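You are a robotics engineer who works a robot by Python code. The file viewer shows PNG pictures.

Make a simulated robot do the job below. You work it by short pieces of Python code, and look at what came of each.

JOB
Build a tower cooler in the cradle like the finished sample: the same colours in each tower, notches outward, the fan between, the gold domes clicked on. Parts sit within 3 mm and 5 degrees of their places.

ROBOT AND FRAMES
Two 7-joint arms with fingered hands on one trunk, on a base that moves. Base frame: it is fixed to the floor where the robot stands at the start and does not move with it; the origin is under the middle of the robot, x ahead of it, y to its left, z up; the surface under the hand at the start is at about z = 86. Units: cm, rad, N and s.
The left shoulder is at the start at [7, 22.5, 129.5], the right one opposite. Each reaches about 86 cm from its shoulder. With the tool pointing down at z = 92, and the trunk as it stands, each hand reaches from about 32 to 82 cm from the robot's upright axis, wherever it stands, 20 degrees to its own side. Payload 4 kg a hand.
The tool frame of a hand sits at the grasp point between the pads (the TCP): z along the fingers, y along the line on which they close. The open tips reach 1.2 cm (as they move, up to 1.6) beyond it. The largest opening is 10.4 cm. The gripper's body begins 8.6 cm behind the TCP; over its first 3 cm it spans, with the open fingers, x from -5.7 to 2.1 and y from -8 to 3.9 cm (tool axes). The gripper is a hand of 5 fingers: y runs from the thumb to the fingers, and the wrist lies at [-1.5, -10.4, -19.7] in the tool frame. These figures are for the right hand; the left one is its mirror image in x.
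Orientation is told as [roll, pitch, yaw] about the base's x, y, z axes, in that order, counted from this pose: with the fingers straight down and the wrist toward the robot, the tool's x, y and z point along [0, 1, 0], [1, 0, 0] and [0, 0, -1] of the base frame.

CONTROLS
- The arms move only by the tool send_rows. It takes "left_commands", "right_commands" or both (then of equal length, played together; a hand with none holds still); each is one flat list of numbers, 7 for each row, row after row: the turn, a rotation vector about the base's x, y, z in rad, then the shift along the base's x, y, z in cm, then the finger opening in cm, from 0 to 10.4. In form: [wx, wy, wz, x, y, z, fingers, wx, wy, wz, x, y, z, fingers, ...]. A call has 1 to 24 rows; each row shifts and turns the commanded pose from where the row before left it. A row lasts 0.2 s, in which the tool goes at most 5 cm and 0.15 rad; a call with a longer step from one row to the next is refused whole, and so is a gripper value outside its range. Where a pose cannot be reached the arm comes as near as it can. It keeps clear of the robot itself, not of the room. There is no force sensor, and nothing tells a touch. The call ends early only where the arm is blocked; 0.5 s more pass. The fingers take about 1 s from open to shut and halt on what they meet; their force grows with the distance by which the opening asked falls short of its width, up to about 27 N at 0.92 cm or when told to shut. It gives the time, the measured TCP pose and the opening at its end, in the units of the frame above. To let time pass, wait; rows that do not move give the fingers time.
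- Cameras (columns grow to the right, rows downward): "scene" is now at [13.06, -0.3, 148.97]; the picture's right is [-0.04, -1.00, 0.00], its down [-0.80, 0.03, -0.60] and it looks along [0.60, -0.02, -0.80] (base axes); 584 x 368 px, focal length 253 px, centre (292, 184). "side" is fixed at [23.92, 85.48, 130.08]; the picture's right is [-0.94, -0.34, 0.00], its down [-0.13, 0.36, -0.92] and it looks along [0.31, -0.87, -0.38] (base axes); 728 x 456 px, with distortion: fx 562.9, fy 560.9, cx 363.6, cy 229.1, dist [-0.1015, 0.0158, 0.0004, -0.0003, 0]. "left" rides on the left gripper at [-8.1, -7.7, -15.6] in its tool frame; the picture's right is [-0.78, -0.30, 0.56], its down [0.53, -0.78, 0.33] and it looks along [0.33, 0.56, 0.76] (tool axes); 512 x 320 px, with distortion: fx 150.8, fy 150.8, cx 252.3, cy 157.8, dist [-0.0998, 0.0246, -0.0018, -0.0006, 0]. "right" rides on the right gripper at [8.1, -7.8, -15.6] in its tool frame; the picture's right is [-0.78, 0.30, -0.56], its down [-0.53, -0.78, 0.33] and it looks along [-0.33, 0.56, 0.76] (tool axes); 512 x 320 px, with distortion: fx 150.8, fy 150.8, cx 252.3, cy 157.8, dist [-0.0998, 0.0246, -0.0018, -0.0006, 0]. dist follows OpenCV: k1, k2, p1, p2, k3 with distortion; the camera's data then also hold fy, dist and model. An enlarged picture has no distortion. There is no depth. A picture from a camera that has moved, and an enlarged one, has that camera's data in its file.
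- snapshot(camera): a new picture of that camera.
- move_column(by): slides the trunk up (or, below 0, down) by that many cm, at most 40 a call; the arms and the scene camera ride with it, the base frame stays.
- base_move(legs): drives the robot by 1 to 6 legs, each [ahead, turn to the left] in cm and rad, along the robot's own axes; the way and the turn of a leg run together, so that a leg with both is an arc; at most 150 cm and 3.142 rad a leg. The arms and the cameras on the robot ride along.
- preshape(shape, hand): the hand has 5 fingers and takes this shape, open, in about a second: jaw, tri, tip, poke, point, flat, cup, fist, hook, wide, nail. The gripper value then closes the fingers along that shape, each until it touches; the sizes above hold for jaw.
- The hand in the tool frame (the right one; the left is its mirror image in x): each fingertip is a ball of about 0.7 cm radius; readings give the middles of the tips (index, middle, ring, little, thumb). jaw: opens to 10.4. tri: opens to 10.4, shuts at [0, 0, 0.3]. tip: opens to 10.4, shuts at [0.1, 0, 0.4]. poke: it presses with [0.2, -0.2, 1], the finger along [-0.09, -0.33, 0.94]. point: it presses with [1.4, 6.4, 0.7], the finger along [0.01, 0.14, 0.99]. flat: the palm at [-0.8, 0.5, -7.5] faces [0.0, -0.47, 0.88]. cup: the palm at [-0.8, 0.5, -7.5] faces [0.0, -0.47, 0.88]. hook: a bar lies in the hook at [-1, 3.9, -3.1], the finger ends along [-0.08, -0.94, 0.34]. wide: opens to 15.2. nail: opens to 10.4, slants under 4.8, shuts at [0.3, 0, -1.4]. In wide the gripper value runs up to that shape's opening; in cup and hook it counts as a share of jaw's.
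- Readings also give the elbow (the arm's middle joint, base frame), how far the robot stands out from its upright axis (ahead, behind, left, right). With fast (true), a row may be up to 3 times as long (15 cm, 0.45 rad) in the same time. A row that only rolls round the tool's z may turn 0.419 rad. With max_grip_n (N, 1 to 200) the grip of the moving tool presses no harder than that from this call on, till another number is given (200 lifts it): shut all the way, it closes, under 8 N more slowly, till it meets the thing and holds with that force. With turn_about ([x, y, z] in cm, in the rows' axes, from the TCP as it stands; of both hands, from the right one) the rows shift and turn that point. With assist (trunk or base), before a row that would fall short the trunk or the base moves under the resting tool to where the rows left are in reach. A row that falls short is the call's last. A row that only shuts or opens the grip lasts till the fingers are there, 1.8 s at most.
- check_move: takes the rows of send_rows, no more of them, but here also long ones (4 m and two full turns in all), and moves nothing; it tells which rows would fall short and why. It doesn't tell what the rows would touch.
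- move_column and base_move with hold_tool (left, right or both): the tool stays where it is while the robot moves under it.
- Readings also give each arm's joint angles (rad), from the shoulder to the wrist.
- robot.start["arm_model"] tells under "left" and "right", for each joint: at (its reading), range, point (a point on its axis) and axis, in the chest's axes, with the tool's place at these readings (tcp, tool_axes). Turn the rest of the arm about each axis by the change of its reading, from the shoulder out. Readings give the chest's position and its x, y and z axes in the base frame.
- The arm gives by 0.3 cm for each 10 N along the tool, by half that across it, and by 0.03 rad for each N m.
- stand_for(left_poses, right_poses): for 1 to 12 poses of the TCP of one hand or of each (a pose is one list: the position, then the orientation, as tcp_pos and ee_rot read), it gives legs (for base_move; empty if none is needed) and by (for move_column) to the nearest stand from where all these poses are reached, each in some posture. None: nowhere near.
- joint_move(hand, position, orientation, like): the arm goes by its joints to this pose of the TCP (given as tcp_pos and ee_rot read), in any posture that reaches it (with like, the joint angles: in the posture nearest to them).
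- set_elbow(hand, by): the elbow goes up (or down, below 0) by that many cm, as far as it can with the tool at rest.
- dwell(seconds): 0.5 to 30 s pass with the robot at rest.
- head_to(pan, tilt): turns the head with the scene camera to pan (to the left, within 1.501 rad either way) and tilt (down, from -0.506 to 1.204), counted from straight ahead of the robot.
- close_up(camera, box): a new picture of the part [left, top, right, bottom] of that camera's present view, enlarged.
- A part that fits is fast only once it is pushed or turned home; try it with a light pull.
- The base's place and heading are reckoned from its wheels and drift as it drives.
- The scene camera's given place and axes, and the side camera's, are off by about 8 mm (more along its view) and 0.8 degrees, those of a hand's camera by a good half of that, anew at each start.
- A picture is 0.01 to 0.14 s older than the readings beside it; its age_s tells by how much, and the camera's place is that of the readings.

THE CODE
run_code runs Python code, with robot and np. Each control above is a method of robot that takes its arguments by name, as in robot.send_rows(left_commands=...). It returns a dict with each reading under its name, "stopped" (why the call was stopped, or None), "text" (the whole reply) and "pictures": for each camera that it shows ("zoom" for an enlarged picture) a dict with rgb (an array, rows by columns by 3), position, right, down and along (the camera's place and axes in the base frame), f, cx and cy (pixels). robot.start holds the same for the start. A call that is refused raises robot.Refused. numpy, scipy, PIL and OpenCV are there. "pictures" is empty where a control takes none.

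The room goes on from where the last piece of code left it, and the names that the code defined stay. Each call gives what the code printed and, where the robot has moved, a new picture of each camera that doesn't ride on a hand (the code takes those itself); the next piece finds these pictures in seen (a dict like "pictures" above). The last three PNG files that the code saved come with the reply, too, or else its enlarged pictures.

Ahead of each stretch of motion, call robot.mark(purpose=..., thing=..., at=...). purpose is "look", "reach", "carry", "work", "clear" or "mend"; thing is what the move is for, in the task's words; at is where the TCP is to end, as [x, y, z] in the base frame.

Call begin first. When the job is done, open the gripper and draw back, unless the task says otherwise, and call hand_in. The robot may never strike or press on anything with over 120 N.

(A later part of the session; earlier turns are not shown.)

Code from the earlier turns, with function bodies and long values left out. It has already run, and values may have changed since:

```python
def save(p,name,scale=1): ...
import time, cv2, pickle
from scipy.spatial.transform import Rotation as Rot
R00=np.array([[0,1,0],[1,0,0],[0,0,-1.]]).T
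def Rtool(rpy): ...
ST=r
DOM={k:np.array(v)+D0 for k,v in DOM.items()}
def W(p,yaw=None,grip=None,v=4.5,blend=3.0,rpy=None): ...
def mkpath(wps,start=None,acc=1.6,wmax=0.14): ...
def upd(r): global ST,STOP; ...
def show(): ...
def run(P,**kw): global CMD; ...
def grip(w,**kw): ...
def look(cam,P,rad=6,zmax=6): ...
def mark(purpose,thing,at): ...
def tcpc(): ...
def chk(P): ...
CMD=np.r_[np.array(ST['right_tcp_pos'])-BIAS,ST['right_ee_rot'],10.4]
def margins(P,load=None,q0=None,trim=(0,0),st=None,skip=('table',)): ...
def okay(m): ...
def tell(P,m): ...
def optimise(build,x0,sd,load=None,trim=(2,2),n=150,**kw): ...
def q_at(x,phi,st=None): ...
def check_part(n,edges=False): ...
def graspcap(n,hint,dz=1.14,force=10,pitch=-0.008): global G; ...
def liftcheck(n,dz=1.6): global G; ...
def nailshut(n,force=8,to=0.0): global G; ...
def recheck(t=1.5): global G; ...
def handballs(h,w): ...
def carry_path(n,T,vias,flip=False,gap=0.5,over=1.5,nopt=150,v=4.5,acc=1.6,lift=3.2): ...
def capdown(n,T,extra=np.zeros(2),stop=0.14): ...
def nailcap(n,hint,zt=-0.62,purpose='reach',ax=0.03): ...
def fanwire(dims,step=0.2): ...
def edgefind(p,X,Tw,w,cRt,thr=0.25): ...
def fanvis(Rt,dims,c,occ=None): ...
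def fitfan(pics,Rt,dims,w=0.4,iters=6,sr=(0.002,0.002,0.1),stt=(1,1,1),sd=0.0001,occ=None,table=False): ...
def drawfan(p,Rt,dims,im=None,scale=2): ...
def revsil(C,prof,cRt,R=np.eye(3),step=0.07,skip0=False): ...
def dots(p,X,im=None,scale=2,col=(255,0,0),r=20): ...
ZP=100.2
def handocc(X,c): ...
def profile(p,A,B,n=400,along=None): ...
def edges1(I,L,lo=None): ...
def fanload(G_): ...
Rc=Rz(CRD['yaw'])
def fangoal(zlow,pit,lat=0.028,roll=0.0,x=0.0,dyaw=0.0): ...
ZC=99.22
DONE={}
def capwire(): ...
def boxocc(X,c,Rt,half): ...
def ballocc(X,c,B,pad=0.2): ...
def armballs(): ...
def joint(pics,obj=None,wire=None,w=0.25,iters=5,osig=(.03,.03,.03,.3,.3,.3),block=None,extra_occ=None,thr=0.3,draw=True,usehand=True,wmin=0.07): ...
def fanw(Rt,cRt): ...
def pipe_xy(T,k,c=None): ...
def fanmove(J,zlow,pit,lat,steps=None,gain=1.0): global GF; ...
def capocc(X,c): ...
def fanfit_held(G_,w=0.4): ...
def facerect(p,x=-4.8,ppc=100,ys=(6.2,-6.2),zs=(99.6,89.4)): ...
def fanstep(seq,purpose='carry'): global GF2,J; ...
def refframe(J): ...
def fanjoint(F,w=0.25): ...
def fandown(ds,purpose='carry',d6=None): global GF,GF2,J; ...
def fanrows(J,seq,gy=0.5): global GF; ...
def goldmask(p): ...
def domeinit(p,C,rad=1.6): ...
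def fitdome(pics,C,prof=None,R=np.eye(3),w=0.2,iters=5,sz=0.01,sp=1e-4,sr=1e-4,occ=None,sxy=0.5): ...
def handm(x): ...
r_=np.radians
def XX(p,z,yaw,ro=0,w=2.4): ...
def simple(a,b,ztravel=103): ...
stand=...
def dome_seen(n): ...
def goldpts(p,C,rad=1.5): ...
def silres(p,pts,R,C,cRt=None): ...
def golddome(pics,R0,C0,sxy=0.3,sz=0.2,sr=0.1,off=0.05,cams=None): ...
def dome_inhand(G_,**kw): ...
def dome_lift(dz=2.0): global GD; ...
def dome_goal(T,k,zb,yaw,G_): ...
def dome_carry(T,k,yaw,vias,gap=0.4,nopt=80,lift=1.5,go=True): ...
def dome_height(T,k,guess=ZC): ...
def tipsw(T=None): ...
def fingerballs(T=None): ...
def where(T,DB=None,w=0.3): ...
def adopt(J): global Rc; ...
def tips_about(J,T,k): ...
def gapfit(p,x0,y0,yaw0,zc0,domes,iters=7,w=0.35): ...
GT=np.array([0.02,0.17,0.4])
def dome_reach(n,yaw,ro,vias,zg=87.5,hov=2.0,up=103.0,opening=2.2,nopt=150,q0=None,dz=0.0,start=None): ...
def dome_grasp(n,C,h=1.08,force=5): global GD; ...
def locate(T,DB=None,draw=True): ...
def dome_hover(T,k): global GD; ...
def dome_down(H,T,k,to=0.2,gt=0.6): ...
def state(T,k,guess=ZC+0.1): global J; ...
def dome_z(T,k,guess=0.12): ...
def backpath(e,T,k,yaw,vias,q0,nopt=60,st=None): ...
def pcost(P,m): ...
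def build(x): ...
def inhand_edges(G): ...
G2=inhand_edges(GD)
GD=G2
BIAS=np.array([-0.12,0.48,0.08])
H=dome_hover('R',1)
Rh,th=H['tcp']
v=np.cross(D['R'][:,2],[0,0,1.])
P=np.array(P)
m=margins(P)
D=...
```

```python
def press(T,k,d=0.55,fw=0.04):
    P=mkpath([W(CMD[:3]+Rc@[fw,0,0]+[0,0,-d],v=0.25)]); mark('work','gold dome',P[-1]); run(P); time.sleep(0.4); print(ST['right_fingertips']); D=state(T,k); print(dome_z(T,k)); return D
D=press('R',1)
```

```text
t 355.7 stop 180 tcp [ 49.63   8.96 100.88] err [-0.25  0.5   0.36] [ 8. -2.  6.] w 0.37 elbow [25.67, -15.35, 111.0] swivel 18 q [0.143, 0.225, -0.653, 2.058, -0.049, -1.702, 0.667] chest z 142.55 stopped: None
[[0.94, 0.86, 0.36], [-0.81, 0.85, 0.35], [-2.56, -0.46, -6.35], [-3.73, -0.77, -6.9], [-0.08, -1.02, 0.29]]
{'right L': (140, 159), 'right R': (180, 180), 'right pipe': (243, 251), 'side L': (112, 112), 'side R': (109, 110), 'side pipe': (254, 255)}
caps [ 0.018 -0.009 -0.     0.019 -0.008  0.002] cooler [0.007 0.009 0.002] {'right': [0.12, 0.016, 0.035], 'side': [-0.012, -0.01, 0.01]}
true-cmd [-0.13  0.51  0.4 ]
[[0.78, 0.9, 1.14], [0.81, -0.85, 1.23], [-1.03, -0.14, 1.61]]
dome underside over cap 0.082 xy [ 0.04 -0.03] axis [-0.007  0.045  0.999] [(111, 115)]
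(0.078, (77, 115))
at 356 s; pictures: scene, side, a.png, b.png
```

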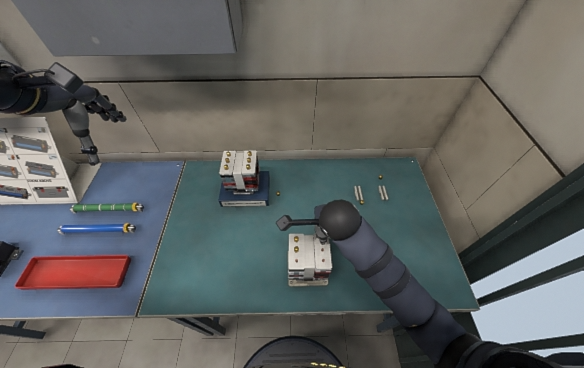

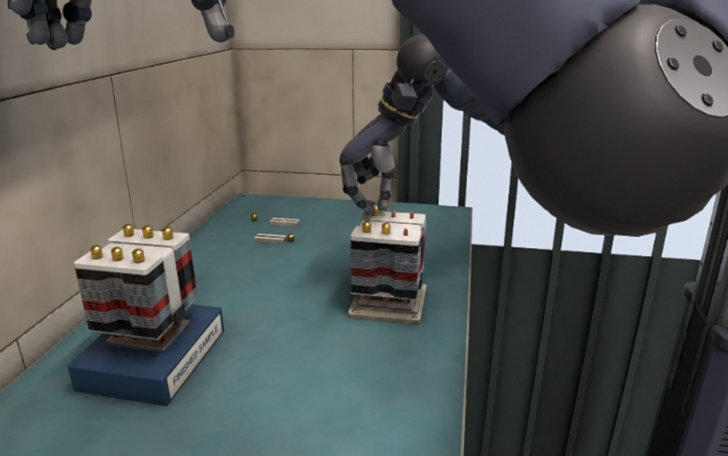

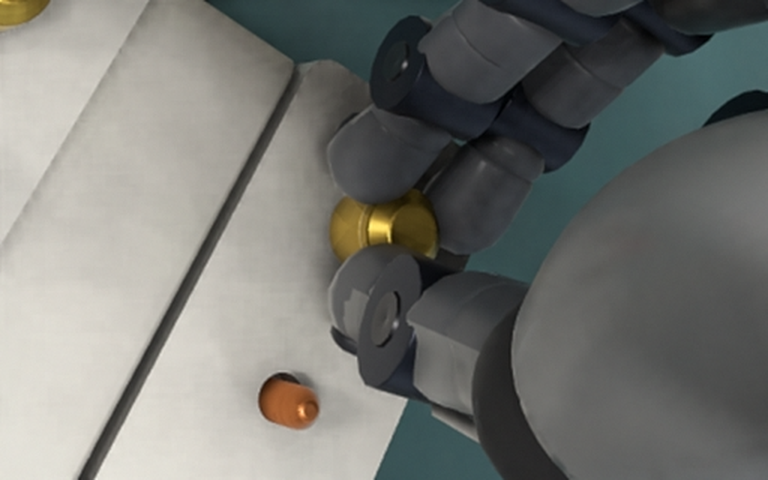

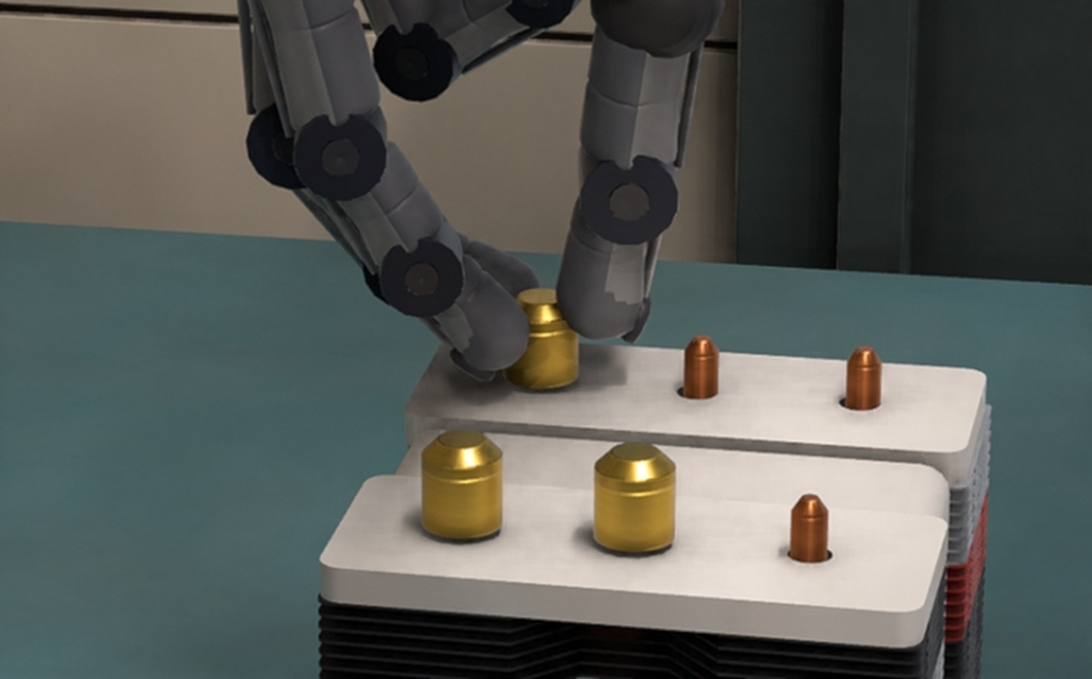

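```python
def pull(T,k,d):
    P=mkpath([W(CMD[:3]+[0,0,d],v=0.3)]); mark('work','gold dome',P[-1]); run(P); time.sleep(0.3); print(ST['right_fingertips']); D=state(T,k); print(dome_z(T,k)); return D
D=pull('R',1,0.52)
```

```text
t 356.5 stop 181 tcp [ 49.76   8.88 101.11] err [-0.12  0.42  0.07] [ 9. -1.  2.] w 0.33 elbow [25.83, -15.2, 110.6] swivel 18 q [0.145, 0.225, -0.651, 2.063, -0.047, -1.71, 0.663] chest z 142.52 stopped: None
[[0.94, 0.86, 0.36], [-0.81, 0.85, 0.35], [-2.56, -0.46, -6.35], [-3.73, -0.77, -6.9], [-0.08, -1.02, 0.29]]
{'right L': (134, 158), 'right R': (185, 185), 'right pipe': (250, 257), 'side L': (113, 113), 'side R': (113, 114), 'side pipe': (252, 255)}
caps [ 0.018 -0.009 -0.     0.019 -0.005  0.001] cooler [0.01  0.008 0.002] {'right': [-0.019, 0.077, -0.095], 'side': [-0.009, -0.011, 0.01]}
true-cmd [-0.14  0.49 -0.02]
[[0.77, 0.88, 1.24], [0.8, -0.87, 1.32], [-1.04, -0.15, 1.71]]
dome underside over cap 0.081 xy [ 0.04 -0.03] axis [-0.014  0.044  0.999] [(107, 115)]
(0.075, (78, 118))
at 356 s; pictures: scene, side, a.png, b.png
```

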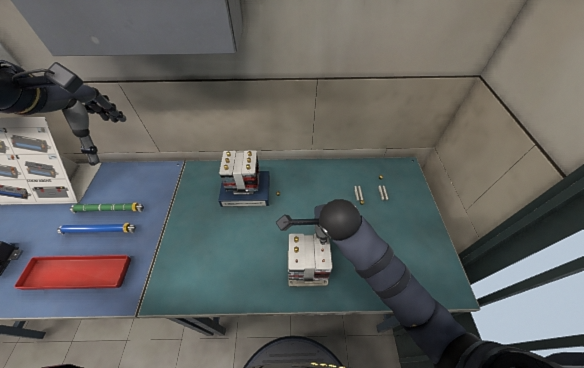

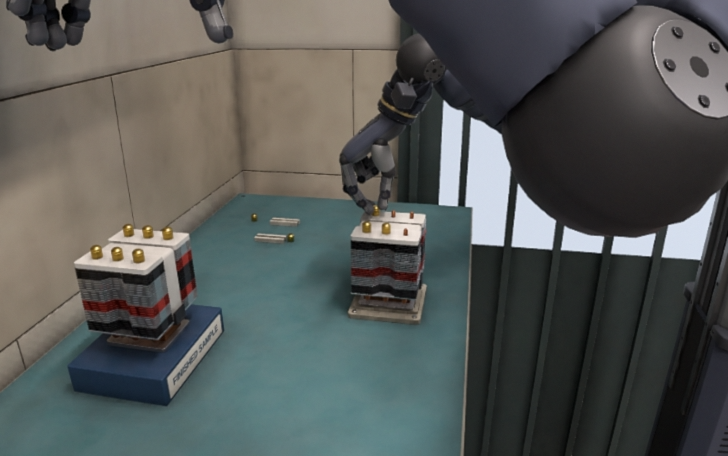

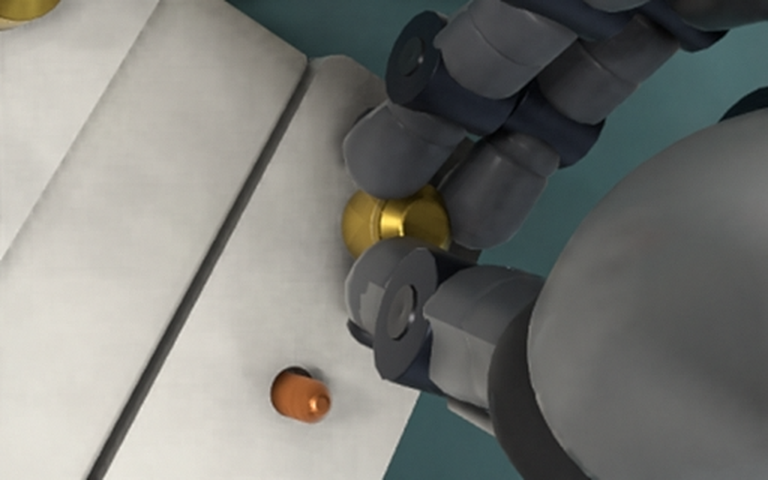

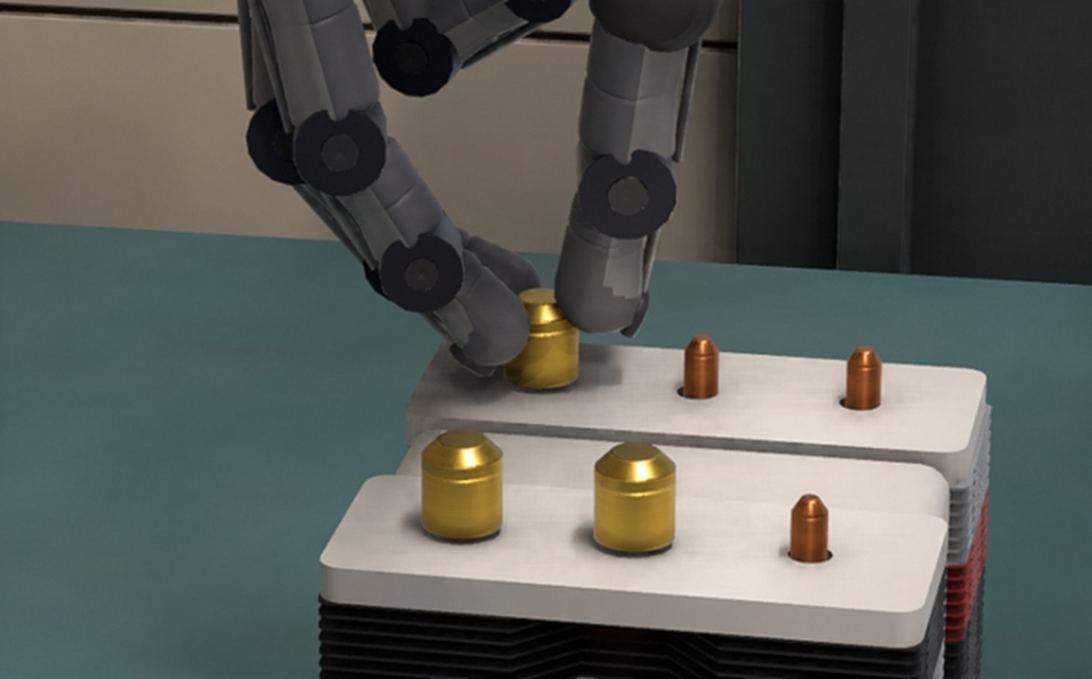

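```python
DONE[('R',1)]=ZC+0.08; DOM.pop('d5',None)
save(look('side',[78,-9,86.5],rad=8),'a.png',2); p=look('scene',[78,-9,86.5],rad=10)
save(p,'b.png',2)
st0=stand()
def best(x,h):
    st=(st0[0],st0[1],st0[2],h); out=[]
    for ph in (10,20,30,45):
        try: q=q_at(x,ph,st); mm=margins(np.array([x,x]),q0=q,st=st); out.append('%d: w%.0f t%.0f c%.1f j%d %.2f e%.2f'%(ph,mm['arm']['rwall'],mm['arm']['torso'],min(mm['arm']['cooler'],mm['arm']['pipes']),mm['j'],mm['jm'],q[3]))
        except Exception as e: out.append('-')
    return ' | '.join(out)
for h in (13,10,7,4):
    print('trunk',h)
    for n,x in [('d6',XX(DOM['d6'],87.45,0)),('d4',XX(DOM['d4'],87.45,-92)),('d1',XX(DOM['d1'],87.45,12)),('R-1',XX(pipe_xy('R',-1),103.8,8)),('L-1',XX(pipe_xy('L',-1),103.8,8))]: print(' ',n,best(x,h))
```

```text
trunk 13
  d6 - | - | - | -
  d4 - | - | - | -
  d1 10: w26 t12 c8.6 j2 0.08 e0.29 | 20: w26 t12 c8.7 j4 0.09 e0.29 | 30: w26 t13 c8.7 j4 0.09 e0.29 | 45: w26 t13 c8.8 j4 0.09 e0.29
  R-1 10: w17 t5 c21.0 j4 0.17 e2.34 | 20: w14 t6 c20.9 j4 0.17 e2.34 | 30: w11 t7 c21.0 j4 0.17 e2.34 | 45: w8 t8 c21.3 j4 0.17 e2.34
  L-1 10: w21 t5 c19.2 j4 0.30 e2.21 | 20: w18 t6 c18.7 j6 0.26 e2.21 | 30: w16 t8 c18.5 j6 0.22 e2.21 | 45: w14 t9 c19.0 j6 0.20 e2.21
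trunk 10
  d6 - | - | - | -
  d4 10: w26 t15 c11.1 j4 0.25 e0.45 | 20: w26 t15 c11.4 j4 0.25 e0.45 | 30: w26 t16 c11.7 j4 0.25 e0.45 | 45: w25 t17 c12.3 j4 0.25 e0.45
  d1 10: w26 t11 c7.0 j2 0.15 e0.61 | 20: w26 t12 c7.1 j2 0.19 e0.61 | 30: w26 t12 c7.4 j2 0.22 e0.61 | 45: w26 t13 c7.8 j2 0.26 e0.61
  R-1 10: w18 t4 c20.1 j4 0.11 e2.41 | 20: w15 t5 c20.0 j4 0.11 e2.41 | 30: w12 t7 c20.2 j4 0.11 e2.41 | 45: w9 t8 c20.6 j4 0.11 e2.41
  L-1 10: w22 t5 c17.8 j6 0.21 e2.27 | 20: w19 t6 c17.2 j6 0.16 e2.27 | 30: w17 t7 c17.0 j6 0.12 e2.27 | 45: w15 t9 c17.7 j6 0.11 e2.27
trunk 7
  d6 10: w16 t18 c17.7 j4 0.34 e0.54 | 20: w16 t19 c18.7 j4 0.34 e0.54 | 30: w16 t20 c19.8 j4 0.34 e0.54 | 45: w15 t21 c21.5 j4 0.34 e0.54
  d4 10: w26 t14 c9.5 j6 0.34 e0.67 | 20: w25 t15 c10.0 j6 0.32 e0.67 | 30: w24 t16 c10.6 j6 0.31 e0.67 | 45: w22 t17 c11.6 j6 0.31 e0.67
  d1 10: w26 t11 c5.4 j2 0.18 e0.77 | 20: w26 t11 c5.5 j2 0.22 e0.77 | 30: w26 t12 c5.8 j2 0.27 e0.77 | 45: w26 t14 c6.6 j2 0.32 e0.77
  R-1 10: w20 t4 c18.8 j4 0.05 e2.46 | 20: w16 t5 c18.7 j4 0.05 e2.46 | 30: w13 t7 c18.9 j4 0.05 e2.46 | 45: w9 t9 c19.6 j4 0.05 e2.46
  L-1 10: w24 t4 c16.0 j6 0.11 e2.32 | 20: w21 t6 c15.3 j6 0.06 e2.32 | 30: w18 t7 c15.1 j6 0.02 e2.32 | 45: w16 t10 c16.1 j6 0.01 e2.32
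trunk 4
  d6 10: w16 t18 c15.6 j4 0.51 e0.71 | 20: w16 t19 c17.1 j4 0.51 e0.71 | 30: w15 t20 c18.7 j4 0.51 e0.71 | 45: w13 t21 c21.1 j4 0.51 e0.71
  d4 10: w26 t14 c8.0 j6 0.24 e0.81 | 20: w25 t15 c8.9 j6 0.21 e0.81 | 30: w23 t16 c9.8 j6 0.20 e0.81 | 45: w21 t18 c11.0 j6 0.20 e0.81
  d1 10: w26 t11 c3.5 j2 0.19 e0.90 | 20: w26 t12 c3.7 j2 0.25 e0.90 | 30: w26 t13 c4.1 j2 0.30 e0.90 | 45: w26 t15 c5.2 j2 0.36 e0.90
  R-1 10: w22 t4 c16.9 j4 0.00 e2.51 | 20: w18 t6 c16.9 j4 0.00 e2.51 | 30: w14 t7 c17.3 j6 -0.00 e2.51 | 45: w10 t9 c18.5 j4 0.00 e2.51
  L-1 10: w26 t4 c14.1 j6 0.01 e2.37 | 20: w23 t6 c13.1 j6 -0.05 e2.37 | 30: w20 t8 c13.0 j6 -0.08 e2.37 | 45: w17 t10 c14.5 j6 -0.08 e2.37
at 356 s; pictures: a.png, b.png
```

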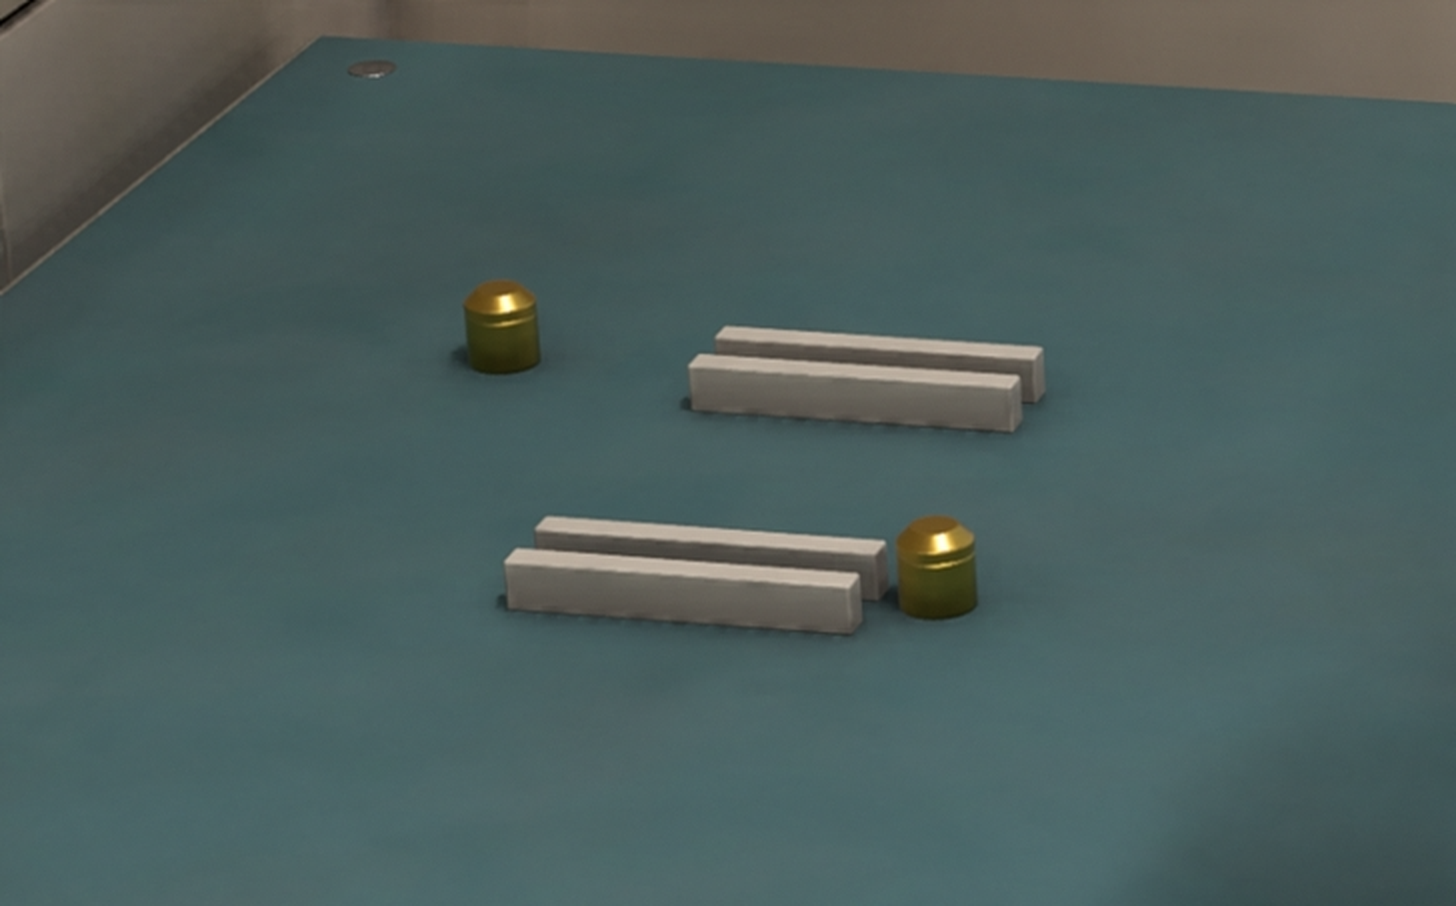

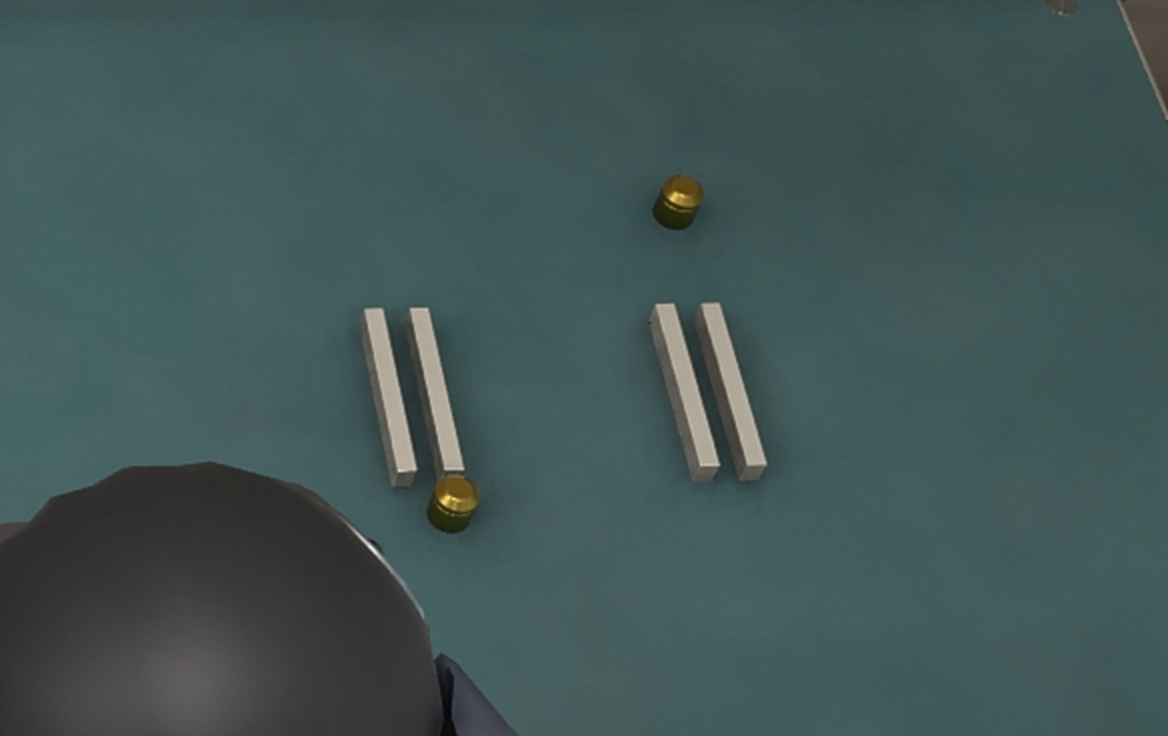

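```python
def dome_reach(n,yaw,ro,vias,zg=87.47,hov=2.0,up=103.0,opening=2.1,nopt=150,q0=None,dz=0.0,start=None,pit=-2.5):
    S=CMD if start is None else start; rp=np.array([r_(ro),r_(pit),r_(yaw)]); g=np.r_[DOM[n],zg+dz]-Rtool(rp)@GT*[1,1,0]-BIAS; a=S[3:6].copy(); e=np.r_[g,rp,opening]; top=5.5 if dz==0 else hov+1.5
    def build(x):
        x=x.reshape(-1,4); f=np.maximum.accumulate(np.clip(x[:,3],0,1))
        wps=([W([*S[:2],up],v=3,blend=0.8)] if up-S[2]>0.5 else [])+[W([p[0],p[1],np.clip(p[2],g[2]+5,up+1)],rpy=a+(rp-a)*ff,blend=6,grip=opening) for i,(p,ff) in enumerate(zip(x,f))]
        wps+=[W(g+[0,0,5.5],rpy=rp,grip=opening,blend=3),W(g+[0,0,hov],v=2.0)] if dz==0 else [W(g+[0,0,hov],rpy=rp,grip=opening)]
        return np.vstack([mkpath(wps,start=S),e]) if dz==0 else mkpath(wps,start=S)
    P,m=optimise(build,np.ravel([[*p,f] for p,f in vias]),[2,2.5,1.5,.1]*len(vias),trim=(2 if up-S[2]>0.5 else 0,0),n=nopt,q0=q0); return (P[:-1] if dz==0 else P),m,e
S=CMD.copy(); S[6]=1.45; WALLM=8
P,m,e=dome_reach('d6',0,0,[((60,2,102),0.5)],start=S,dz=4.5,up=103.2,nopt=60); print(P.round(2)); print(m['arm'],m['q'].round(2))
st=(st0[0],st0[1],st0[2],stand()[3]-4.5); e2=e-[0,0,4.5,0,0,0,0]; print(best(e2,st[3]))
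Pb,mb=backpath(e2,'R',0,8,[((76,-8,95),0.3),((58,3,103),0.8)],m['q'],st=st); print(mb['arm'])
```

```text
OK rows 12 hand {'cooler': 2.1, 'pipes': 2.2} arm {} joint 6 0.25 swivel end 33
vias [57.44, 3.77, 100.22, 0.49]
[[ 49.88   8.46 101.04  -0.05   0.19   0.14   1.45]
 [ 49.88   8.46 102.32  -0.05   0.19   0.14   1.45]
 [ 51.8    7.27 102.44  -0.05   0.16   0.12   1.61]
 [ 55.22   5.15 101.12  -0.03   0.11   0.09   1.89]
 [ 58.86   2.89  99.94  -0.03   0.07   0.07   2.07]
 [ 62.56   0.59  99.01  -0.02   0.05   0.06   2.1 ]
 [ 66.27  -1.71  98.13  -0.02   0.04   0.05   2.1 ]
 [ 69.98  -4.01  97.25  -0.01   0.02   0.04   2.1 ]
 [ 73.69  -6.31  96.37  -0.01   0.     0.03   2.1 ]
 [ 77.39  -8.61  95.49  -0.01  -0.01   0.02   2.1 ]
 [ 80.88 -10.77  94.66  -0.    -0.03   0.01   2.1 ]
 [ 83.16 -12.19  94.12  -0.    -0.04   0.     2.1 ]
 [ 84.14 -12.8   93.89   0.    -0.04   0.     2.1 ]]
{'sample': 34.00154446890385, 'plinth': 39.1028911892173, 'cooler': 16.9571031063777, 'rwall': 13.162103903211197, 'fwall': 18.096179146202715, 'table': 19.486523826988577, 'pipes': 17.276969539894985, 'torso': 10.778517115198925} [ 0.76  0.34 -0.37  0.66  0.4  -0.68  0.16]
10: w16 t18 c18.1 j4 0.33 e0.53 | 20: w16 t19 c19.1 j4 0.33 e0.53 | 30: w16 t19 c20.1 j4 0.33 e0.53 | 45: w15 t20 c21.8 j4 0.33 e0.53
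OK rows 16 hand {'cooler': 1.8, 'pipes': 1.9} arm {} joint 4 0.16 swivel end 17
vias [73.94, -7.37, 92.99, 0.22, 52.57, 5.05, 101.52, 0.83]
{'sample': 35.44879230401317, 'plinth': 38.932403741780085, 'cooler': 16.106835062628377, 'rwall': 11.934864219141659, 'fwall': 18.112348033913804, 'table': 16.756141665548736, 'pipes': 16.586134015594755, 'torso': 6.667308968024434}
at 356 s; pictures: none, as the robot has not moved
```

```python
mark('clear','gold dome',CMD); grip(1.45)
if okay(m) and chk(P):
    mark('reach','gold dome',e2); run(P); r=robot.move_column(by=-4.5); upd(r); CMD[2]-=4.5; show(); time.sleep(0.5); C,inl=dome_seen('d6')
print([dome_z(*d) for d in DONE])
```

```text
t 357.8 stop 182 tcp [ 49.69   8.86 101.01] err [-0.19  0.4  -0.03] [ 6. -2.  6.] w 1.32 elbow [25.98, -15.15, 110.58] swivel 18 q [0.145, 0.225, -0.651, 2.063, -0.047, -1.709, 0.663] chest z 142.53 stopped: None
tips [[0.95, 1.42, 0.38], [-0.78, 1.47, 0.35], [-2.56, -0.61, -6.01], [-3.69, -1.02, -6.5], [0.0, -1.49, 0.37]]
t 360.7 stop 183 tcp [ 84.04 -12.31  93.98] err [-0.1   0.49  0.09] [-1.  1.  3.] w 1.83 elbow [42.64, -16.52, 120.87] swivel 32 q [0.749, 0.33, -0.356, 0.684, 0.377, -0.702, 0.169] chest z 142.53 stopped: None
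t 361.8 stop 184 tcp [ 84.04 -12.38  89.41] err [-0.1   0.42  0.02] [-2.  1.  3.] w 1.83 elbow [42.81, -16.57, 116.21] swivel 33 q [0.754, 0.339, -0.389, 0.686, 0.393, -0.696, 0.188] chest z 137.99 stopped: None
d6 seen off [-0.13 -0.07  0.07] (57, 60) [0.86, 1.72, 0.42] [0.0, -1.81, 0.34]
[(0.064, (68, 76)), (0.069, (91, 97)), (0.07, (51, 75))]
at 362 s; pictures: scene, side, a.png, b.png
```

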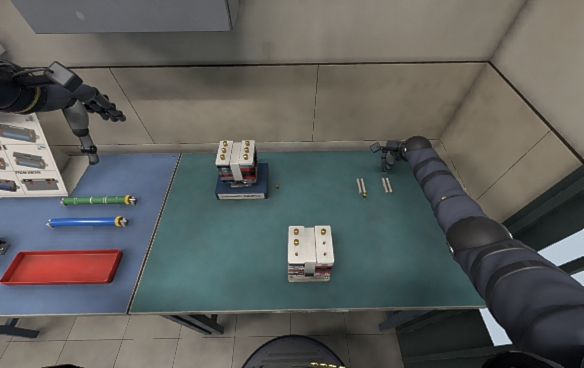

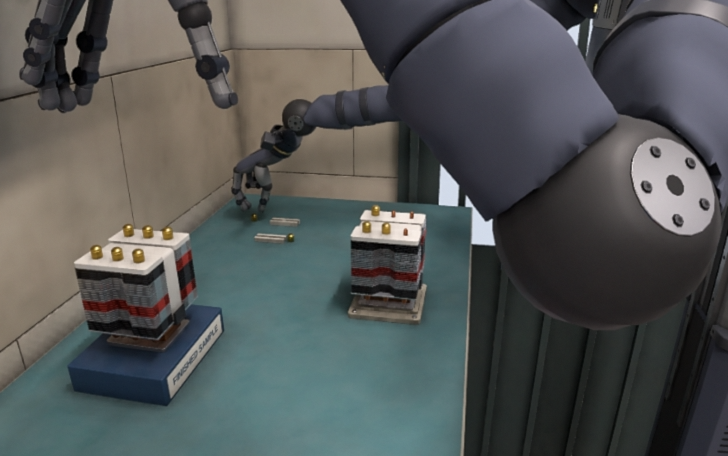

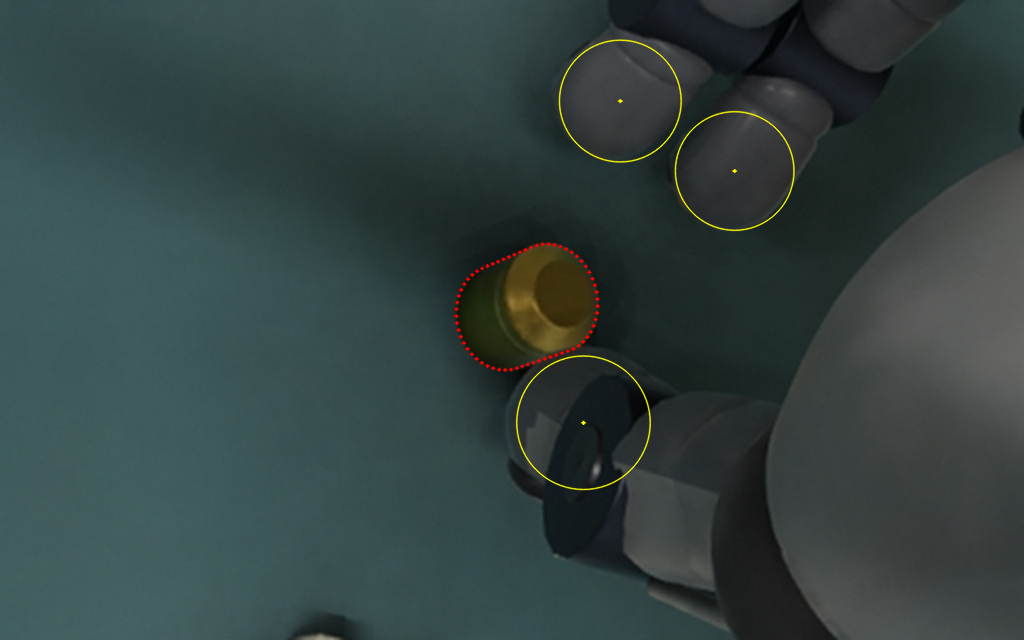

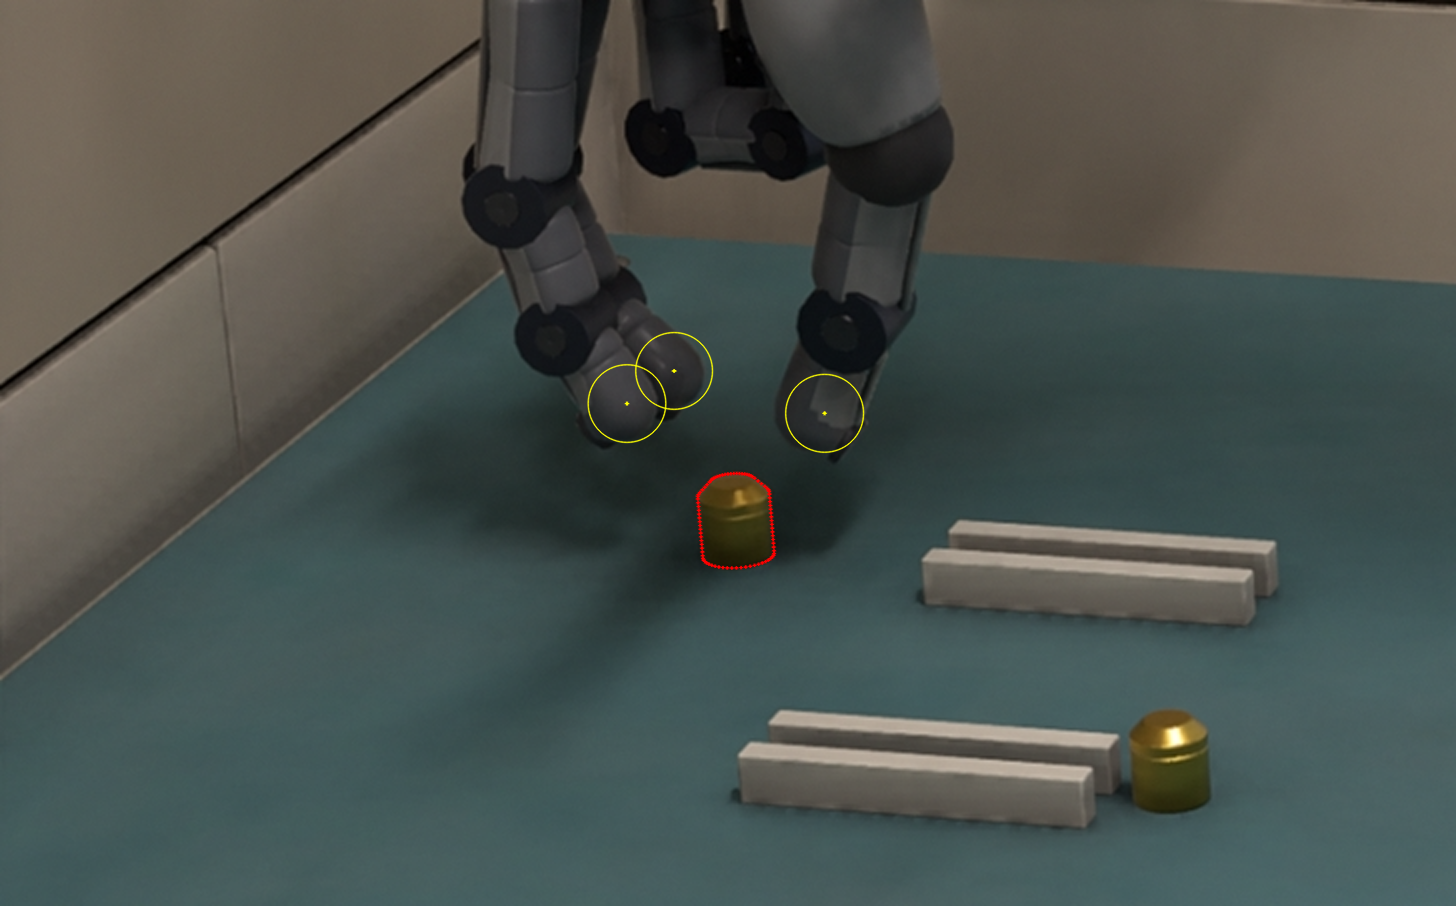

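```python
def dome_grasp(n,C,h=1.03,force=5,op=1.7):
    global GD
    R,t=tcpc(); d=C+[0,0,h]-(t+R@GT); g=CMD[:3]+d; print('shift',d.round(2))
    P=mkpath([W(g+[0,0,1.1],v=1.5,blend=0.4),W(g,v=0.9)]); P[1:,6]=op if abs(op-CMD[6])>0.3 else CMD[6]
    mark('reach','gold dome',g); run(P)
    grip(0.0,max_grip_n=force); time.sleep(0.2)
    R,t=tcpc(); GD=inhand_edges((R.T,GT+R.T@[0,0,-h])); print('tips over underside',((np.array(ST['right_fingertips'])[[0,1,4]]-GD[1])@GD[0][:,2]).round(2)); save(look('side',C+[0,0,1],rad=3),'b.png',1.5)
dome_grasp('d6',C)
```

```text
shift [-0.15 -0.01 -1.88]
t 362.8 stop 185 tcp [ 83.77 -12.31  87.5 ] err [-0.23  0.5  -0.01] [-2.  1.  3.] w 1.6 elbow [43.11, -15.95, 116.49] swivel 33 q [0.768, 0.314, -0.391, 0.59, 0.403, -0.625, 0.157] chest z 137.99 stopped: None
t 364.1 stop 186 tcp [ 83.78 -12.29  87.52] err [-0.22  0.52  0.01] [-2.  1.  3.] w 0.42 elbow [43.16, -15.69, 116.56] swivel 33 q [0.77, 0.314, -0.391, 0.586, 0.403, -0.623, 0.157] chest z 137.99 stopped: None
tips [[0.93, 0.98, 0.4], [-0.75, 0.72, 0.33], [-2.36, -0.71, -6.0], [-3.63, -0.79, -6.57], [0.08, -1.11, 0.33]]
in tool [0.11 0.13 1.47] [-0.007  0.03  -1.   ] (22, 32)
tips over underside [1.08 1.16 1.1 ]
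at 364 s; pictures: scene, side, a.png, b.png
```

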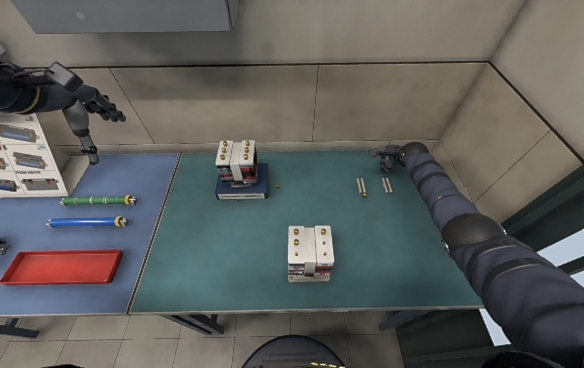

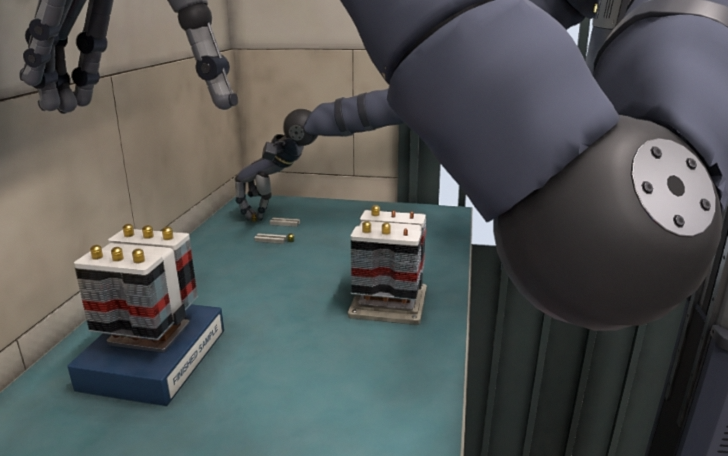

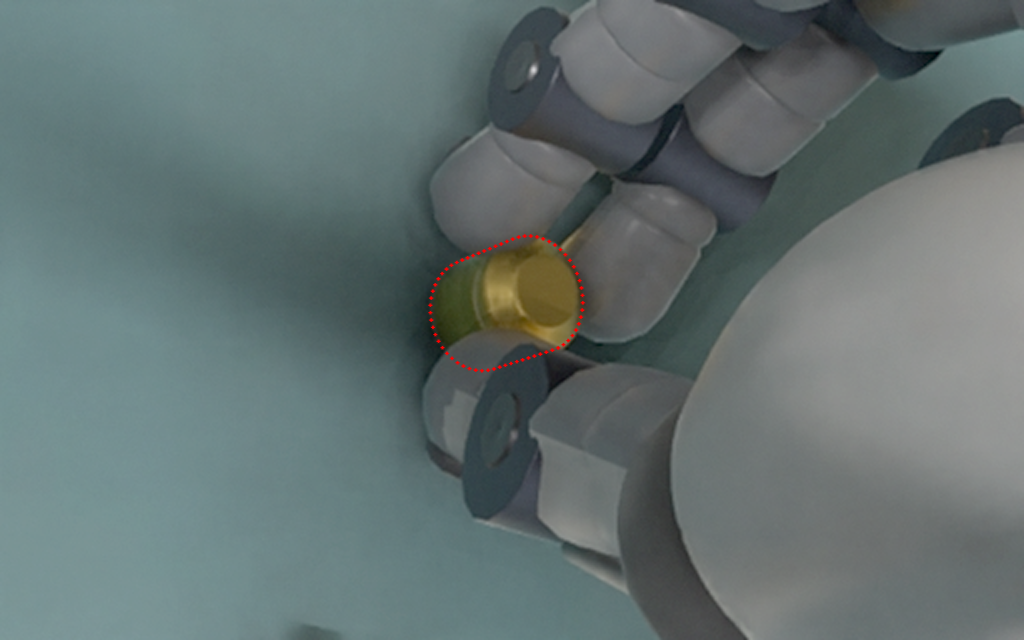

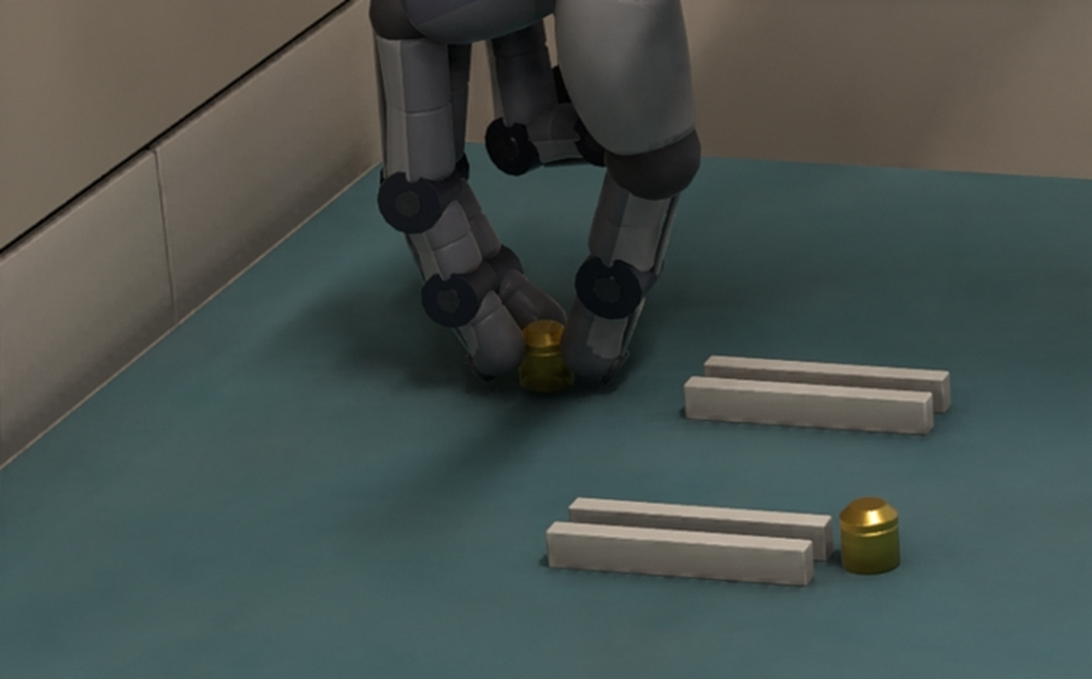

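```python
if dome_carry('R',0,8.0,[((76,-8,95),0.22),((53,5,102),0.83)],nopt=100,lift=3.5): H=dome_hover('R',0)
```

```text
OK rows 16 hand {'cooler': 1.9, 'pipes': 2.0} arm {} joint 4 0.15 swivel end 17
vias [74.73, -7.76, 93.43, 0.06, 51.53, 4.89, 101.71, 1.02]
end [ 46.89   8.02 101.98  -0.01  -0.03   0.14   0.  ]
t 368.0 stop 187 tcp [ 46.68   8.57 101.96] err [-0.21  0.55 -0.02] [ 1. -2.  1.] w 0.56 elbow [21.85, -17.41, 105.96] swivel 16 q [0.019, 0.279, -0.721, 2.339, -0.255, -1.676, 0.717] chest z 138.01 stopped: None
{'right L': (158, 158), 'right R': (153, 154), 'right pipe': (168, 176), 'side L': (115, 115), 'side R': (118, 120), 'side pipe': (272, 280)}
caps [ 0.012 -0.014  0.002  0.019 -0.011  0.003] cooler [0.007 0.015 0.001] {'right': [0.081, -0.084, -0.093], 'side': [-0.011, -0.011, 0.009]}
true-cmd [-0.13  0.47 -0.11]
in hand [0.13 0.04 1.38] moved [ 0.02 -0.09 -0.09] | underside - pipe tip [-0.111 -0.023  0.289] axis [0.009 0.039 0.999] [(115, 127), (85, 126)] [0.02 0.   0.02]
at 368 s; pictures: scene, side, a.png, b.png
```

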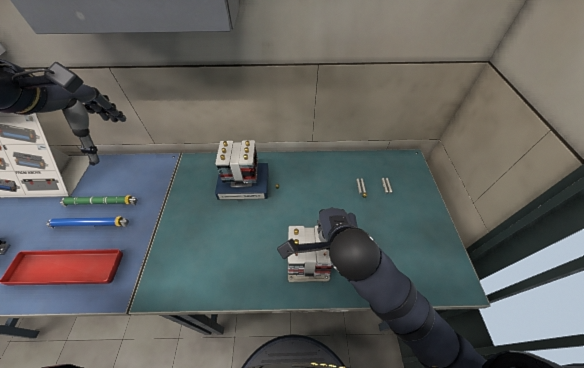

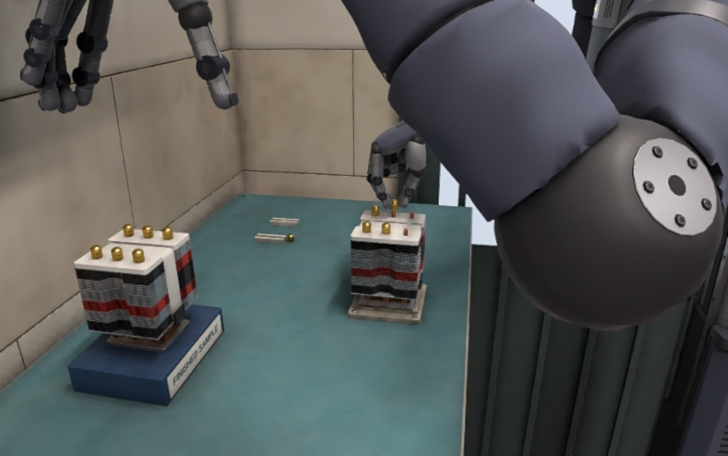

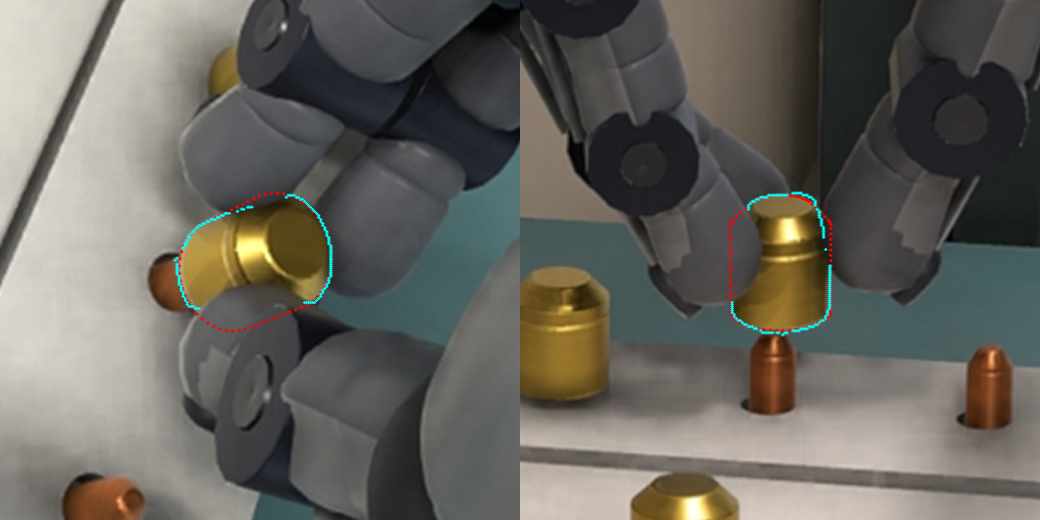

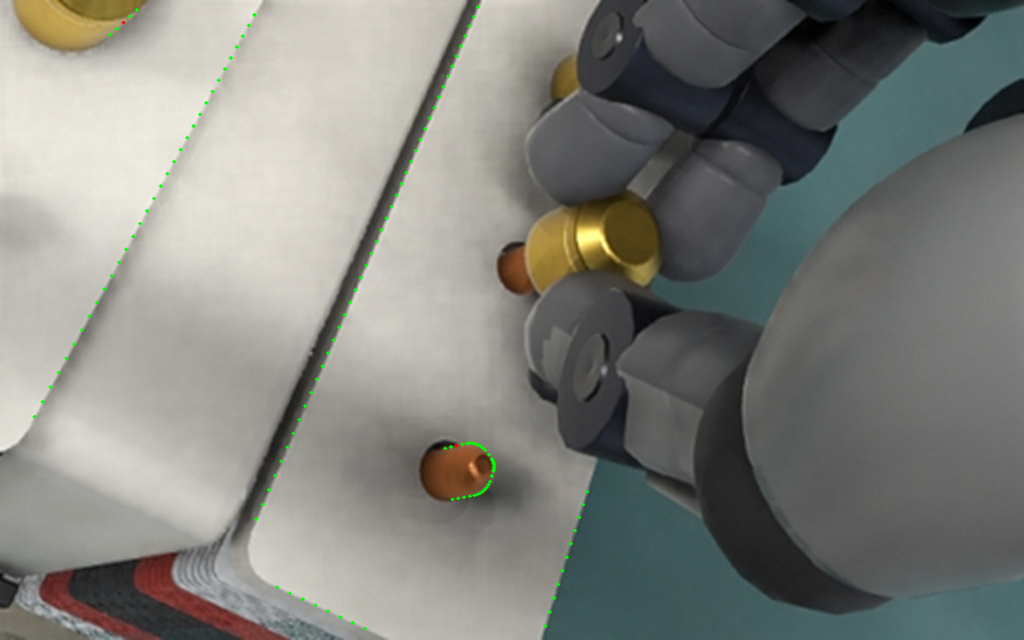

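```python
D=dome_down(H,'R',0,to=0.15,gt=0.6); print(dome_z('R',0))
```

```text
t 369.4 stop 188 tcp [ 46.93   8.6  100.8 ] err [-0.07  0.59 -0.06] [ 3. -1.  1.] w 0.56 elbow [20.99, -18.47, 105.78] swivel 16 q [-0.009, 0.298, -0.709, 2.323, -0.244, -1.607, 0.738] chest z 138.01 stopped: None
[[0.93, 0.98, 0.4], [-0.75, 0.72, 0.33], [-2.54, -0.53, -6.36], [-3.68, -0.58, -6.83], [0.08, -1.11, 0.33]]
{'right L': (158, 158), 'right R': (154, 154), 'right pipe': (173, 179), 'side L': (113, 114), 'side R': (100, 100), 'side pipe': (231, 234)}
caps [ 0.023 -0.025  0.002  0.017 -0.027  0.004] cooler [0.019 0.008 0.003] {'right': [-0.028, -0.117, 0.056], 'side': [-0.018, -0.003, 0.013]}
true-cmd [-0.09  0.47 -0.  ]
[[0.91, 0.81, 1.29], [0.66, -0.88, 1.32], [-1.18, -0.07, 1.26]]
dome underside over cap 0.235 xy [ 0.09 -0.  ] axis [0.008 0.04  0.999] [(108, 121)]
(0.235, (27, 108))
at 369 s; pictures: scene, side, a.png, b.png
```

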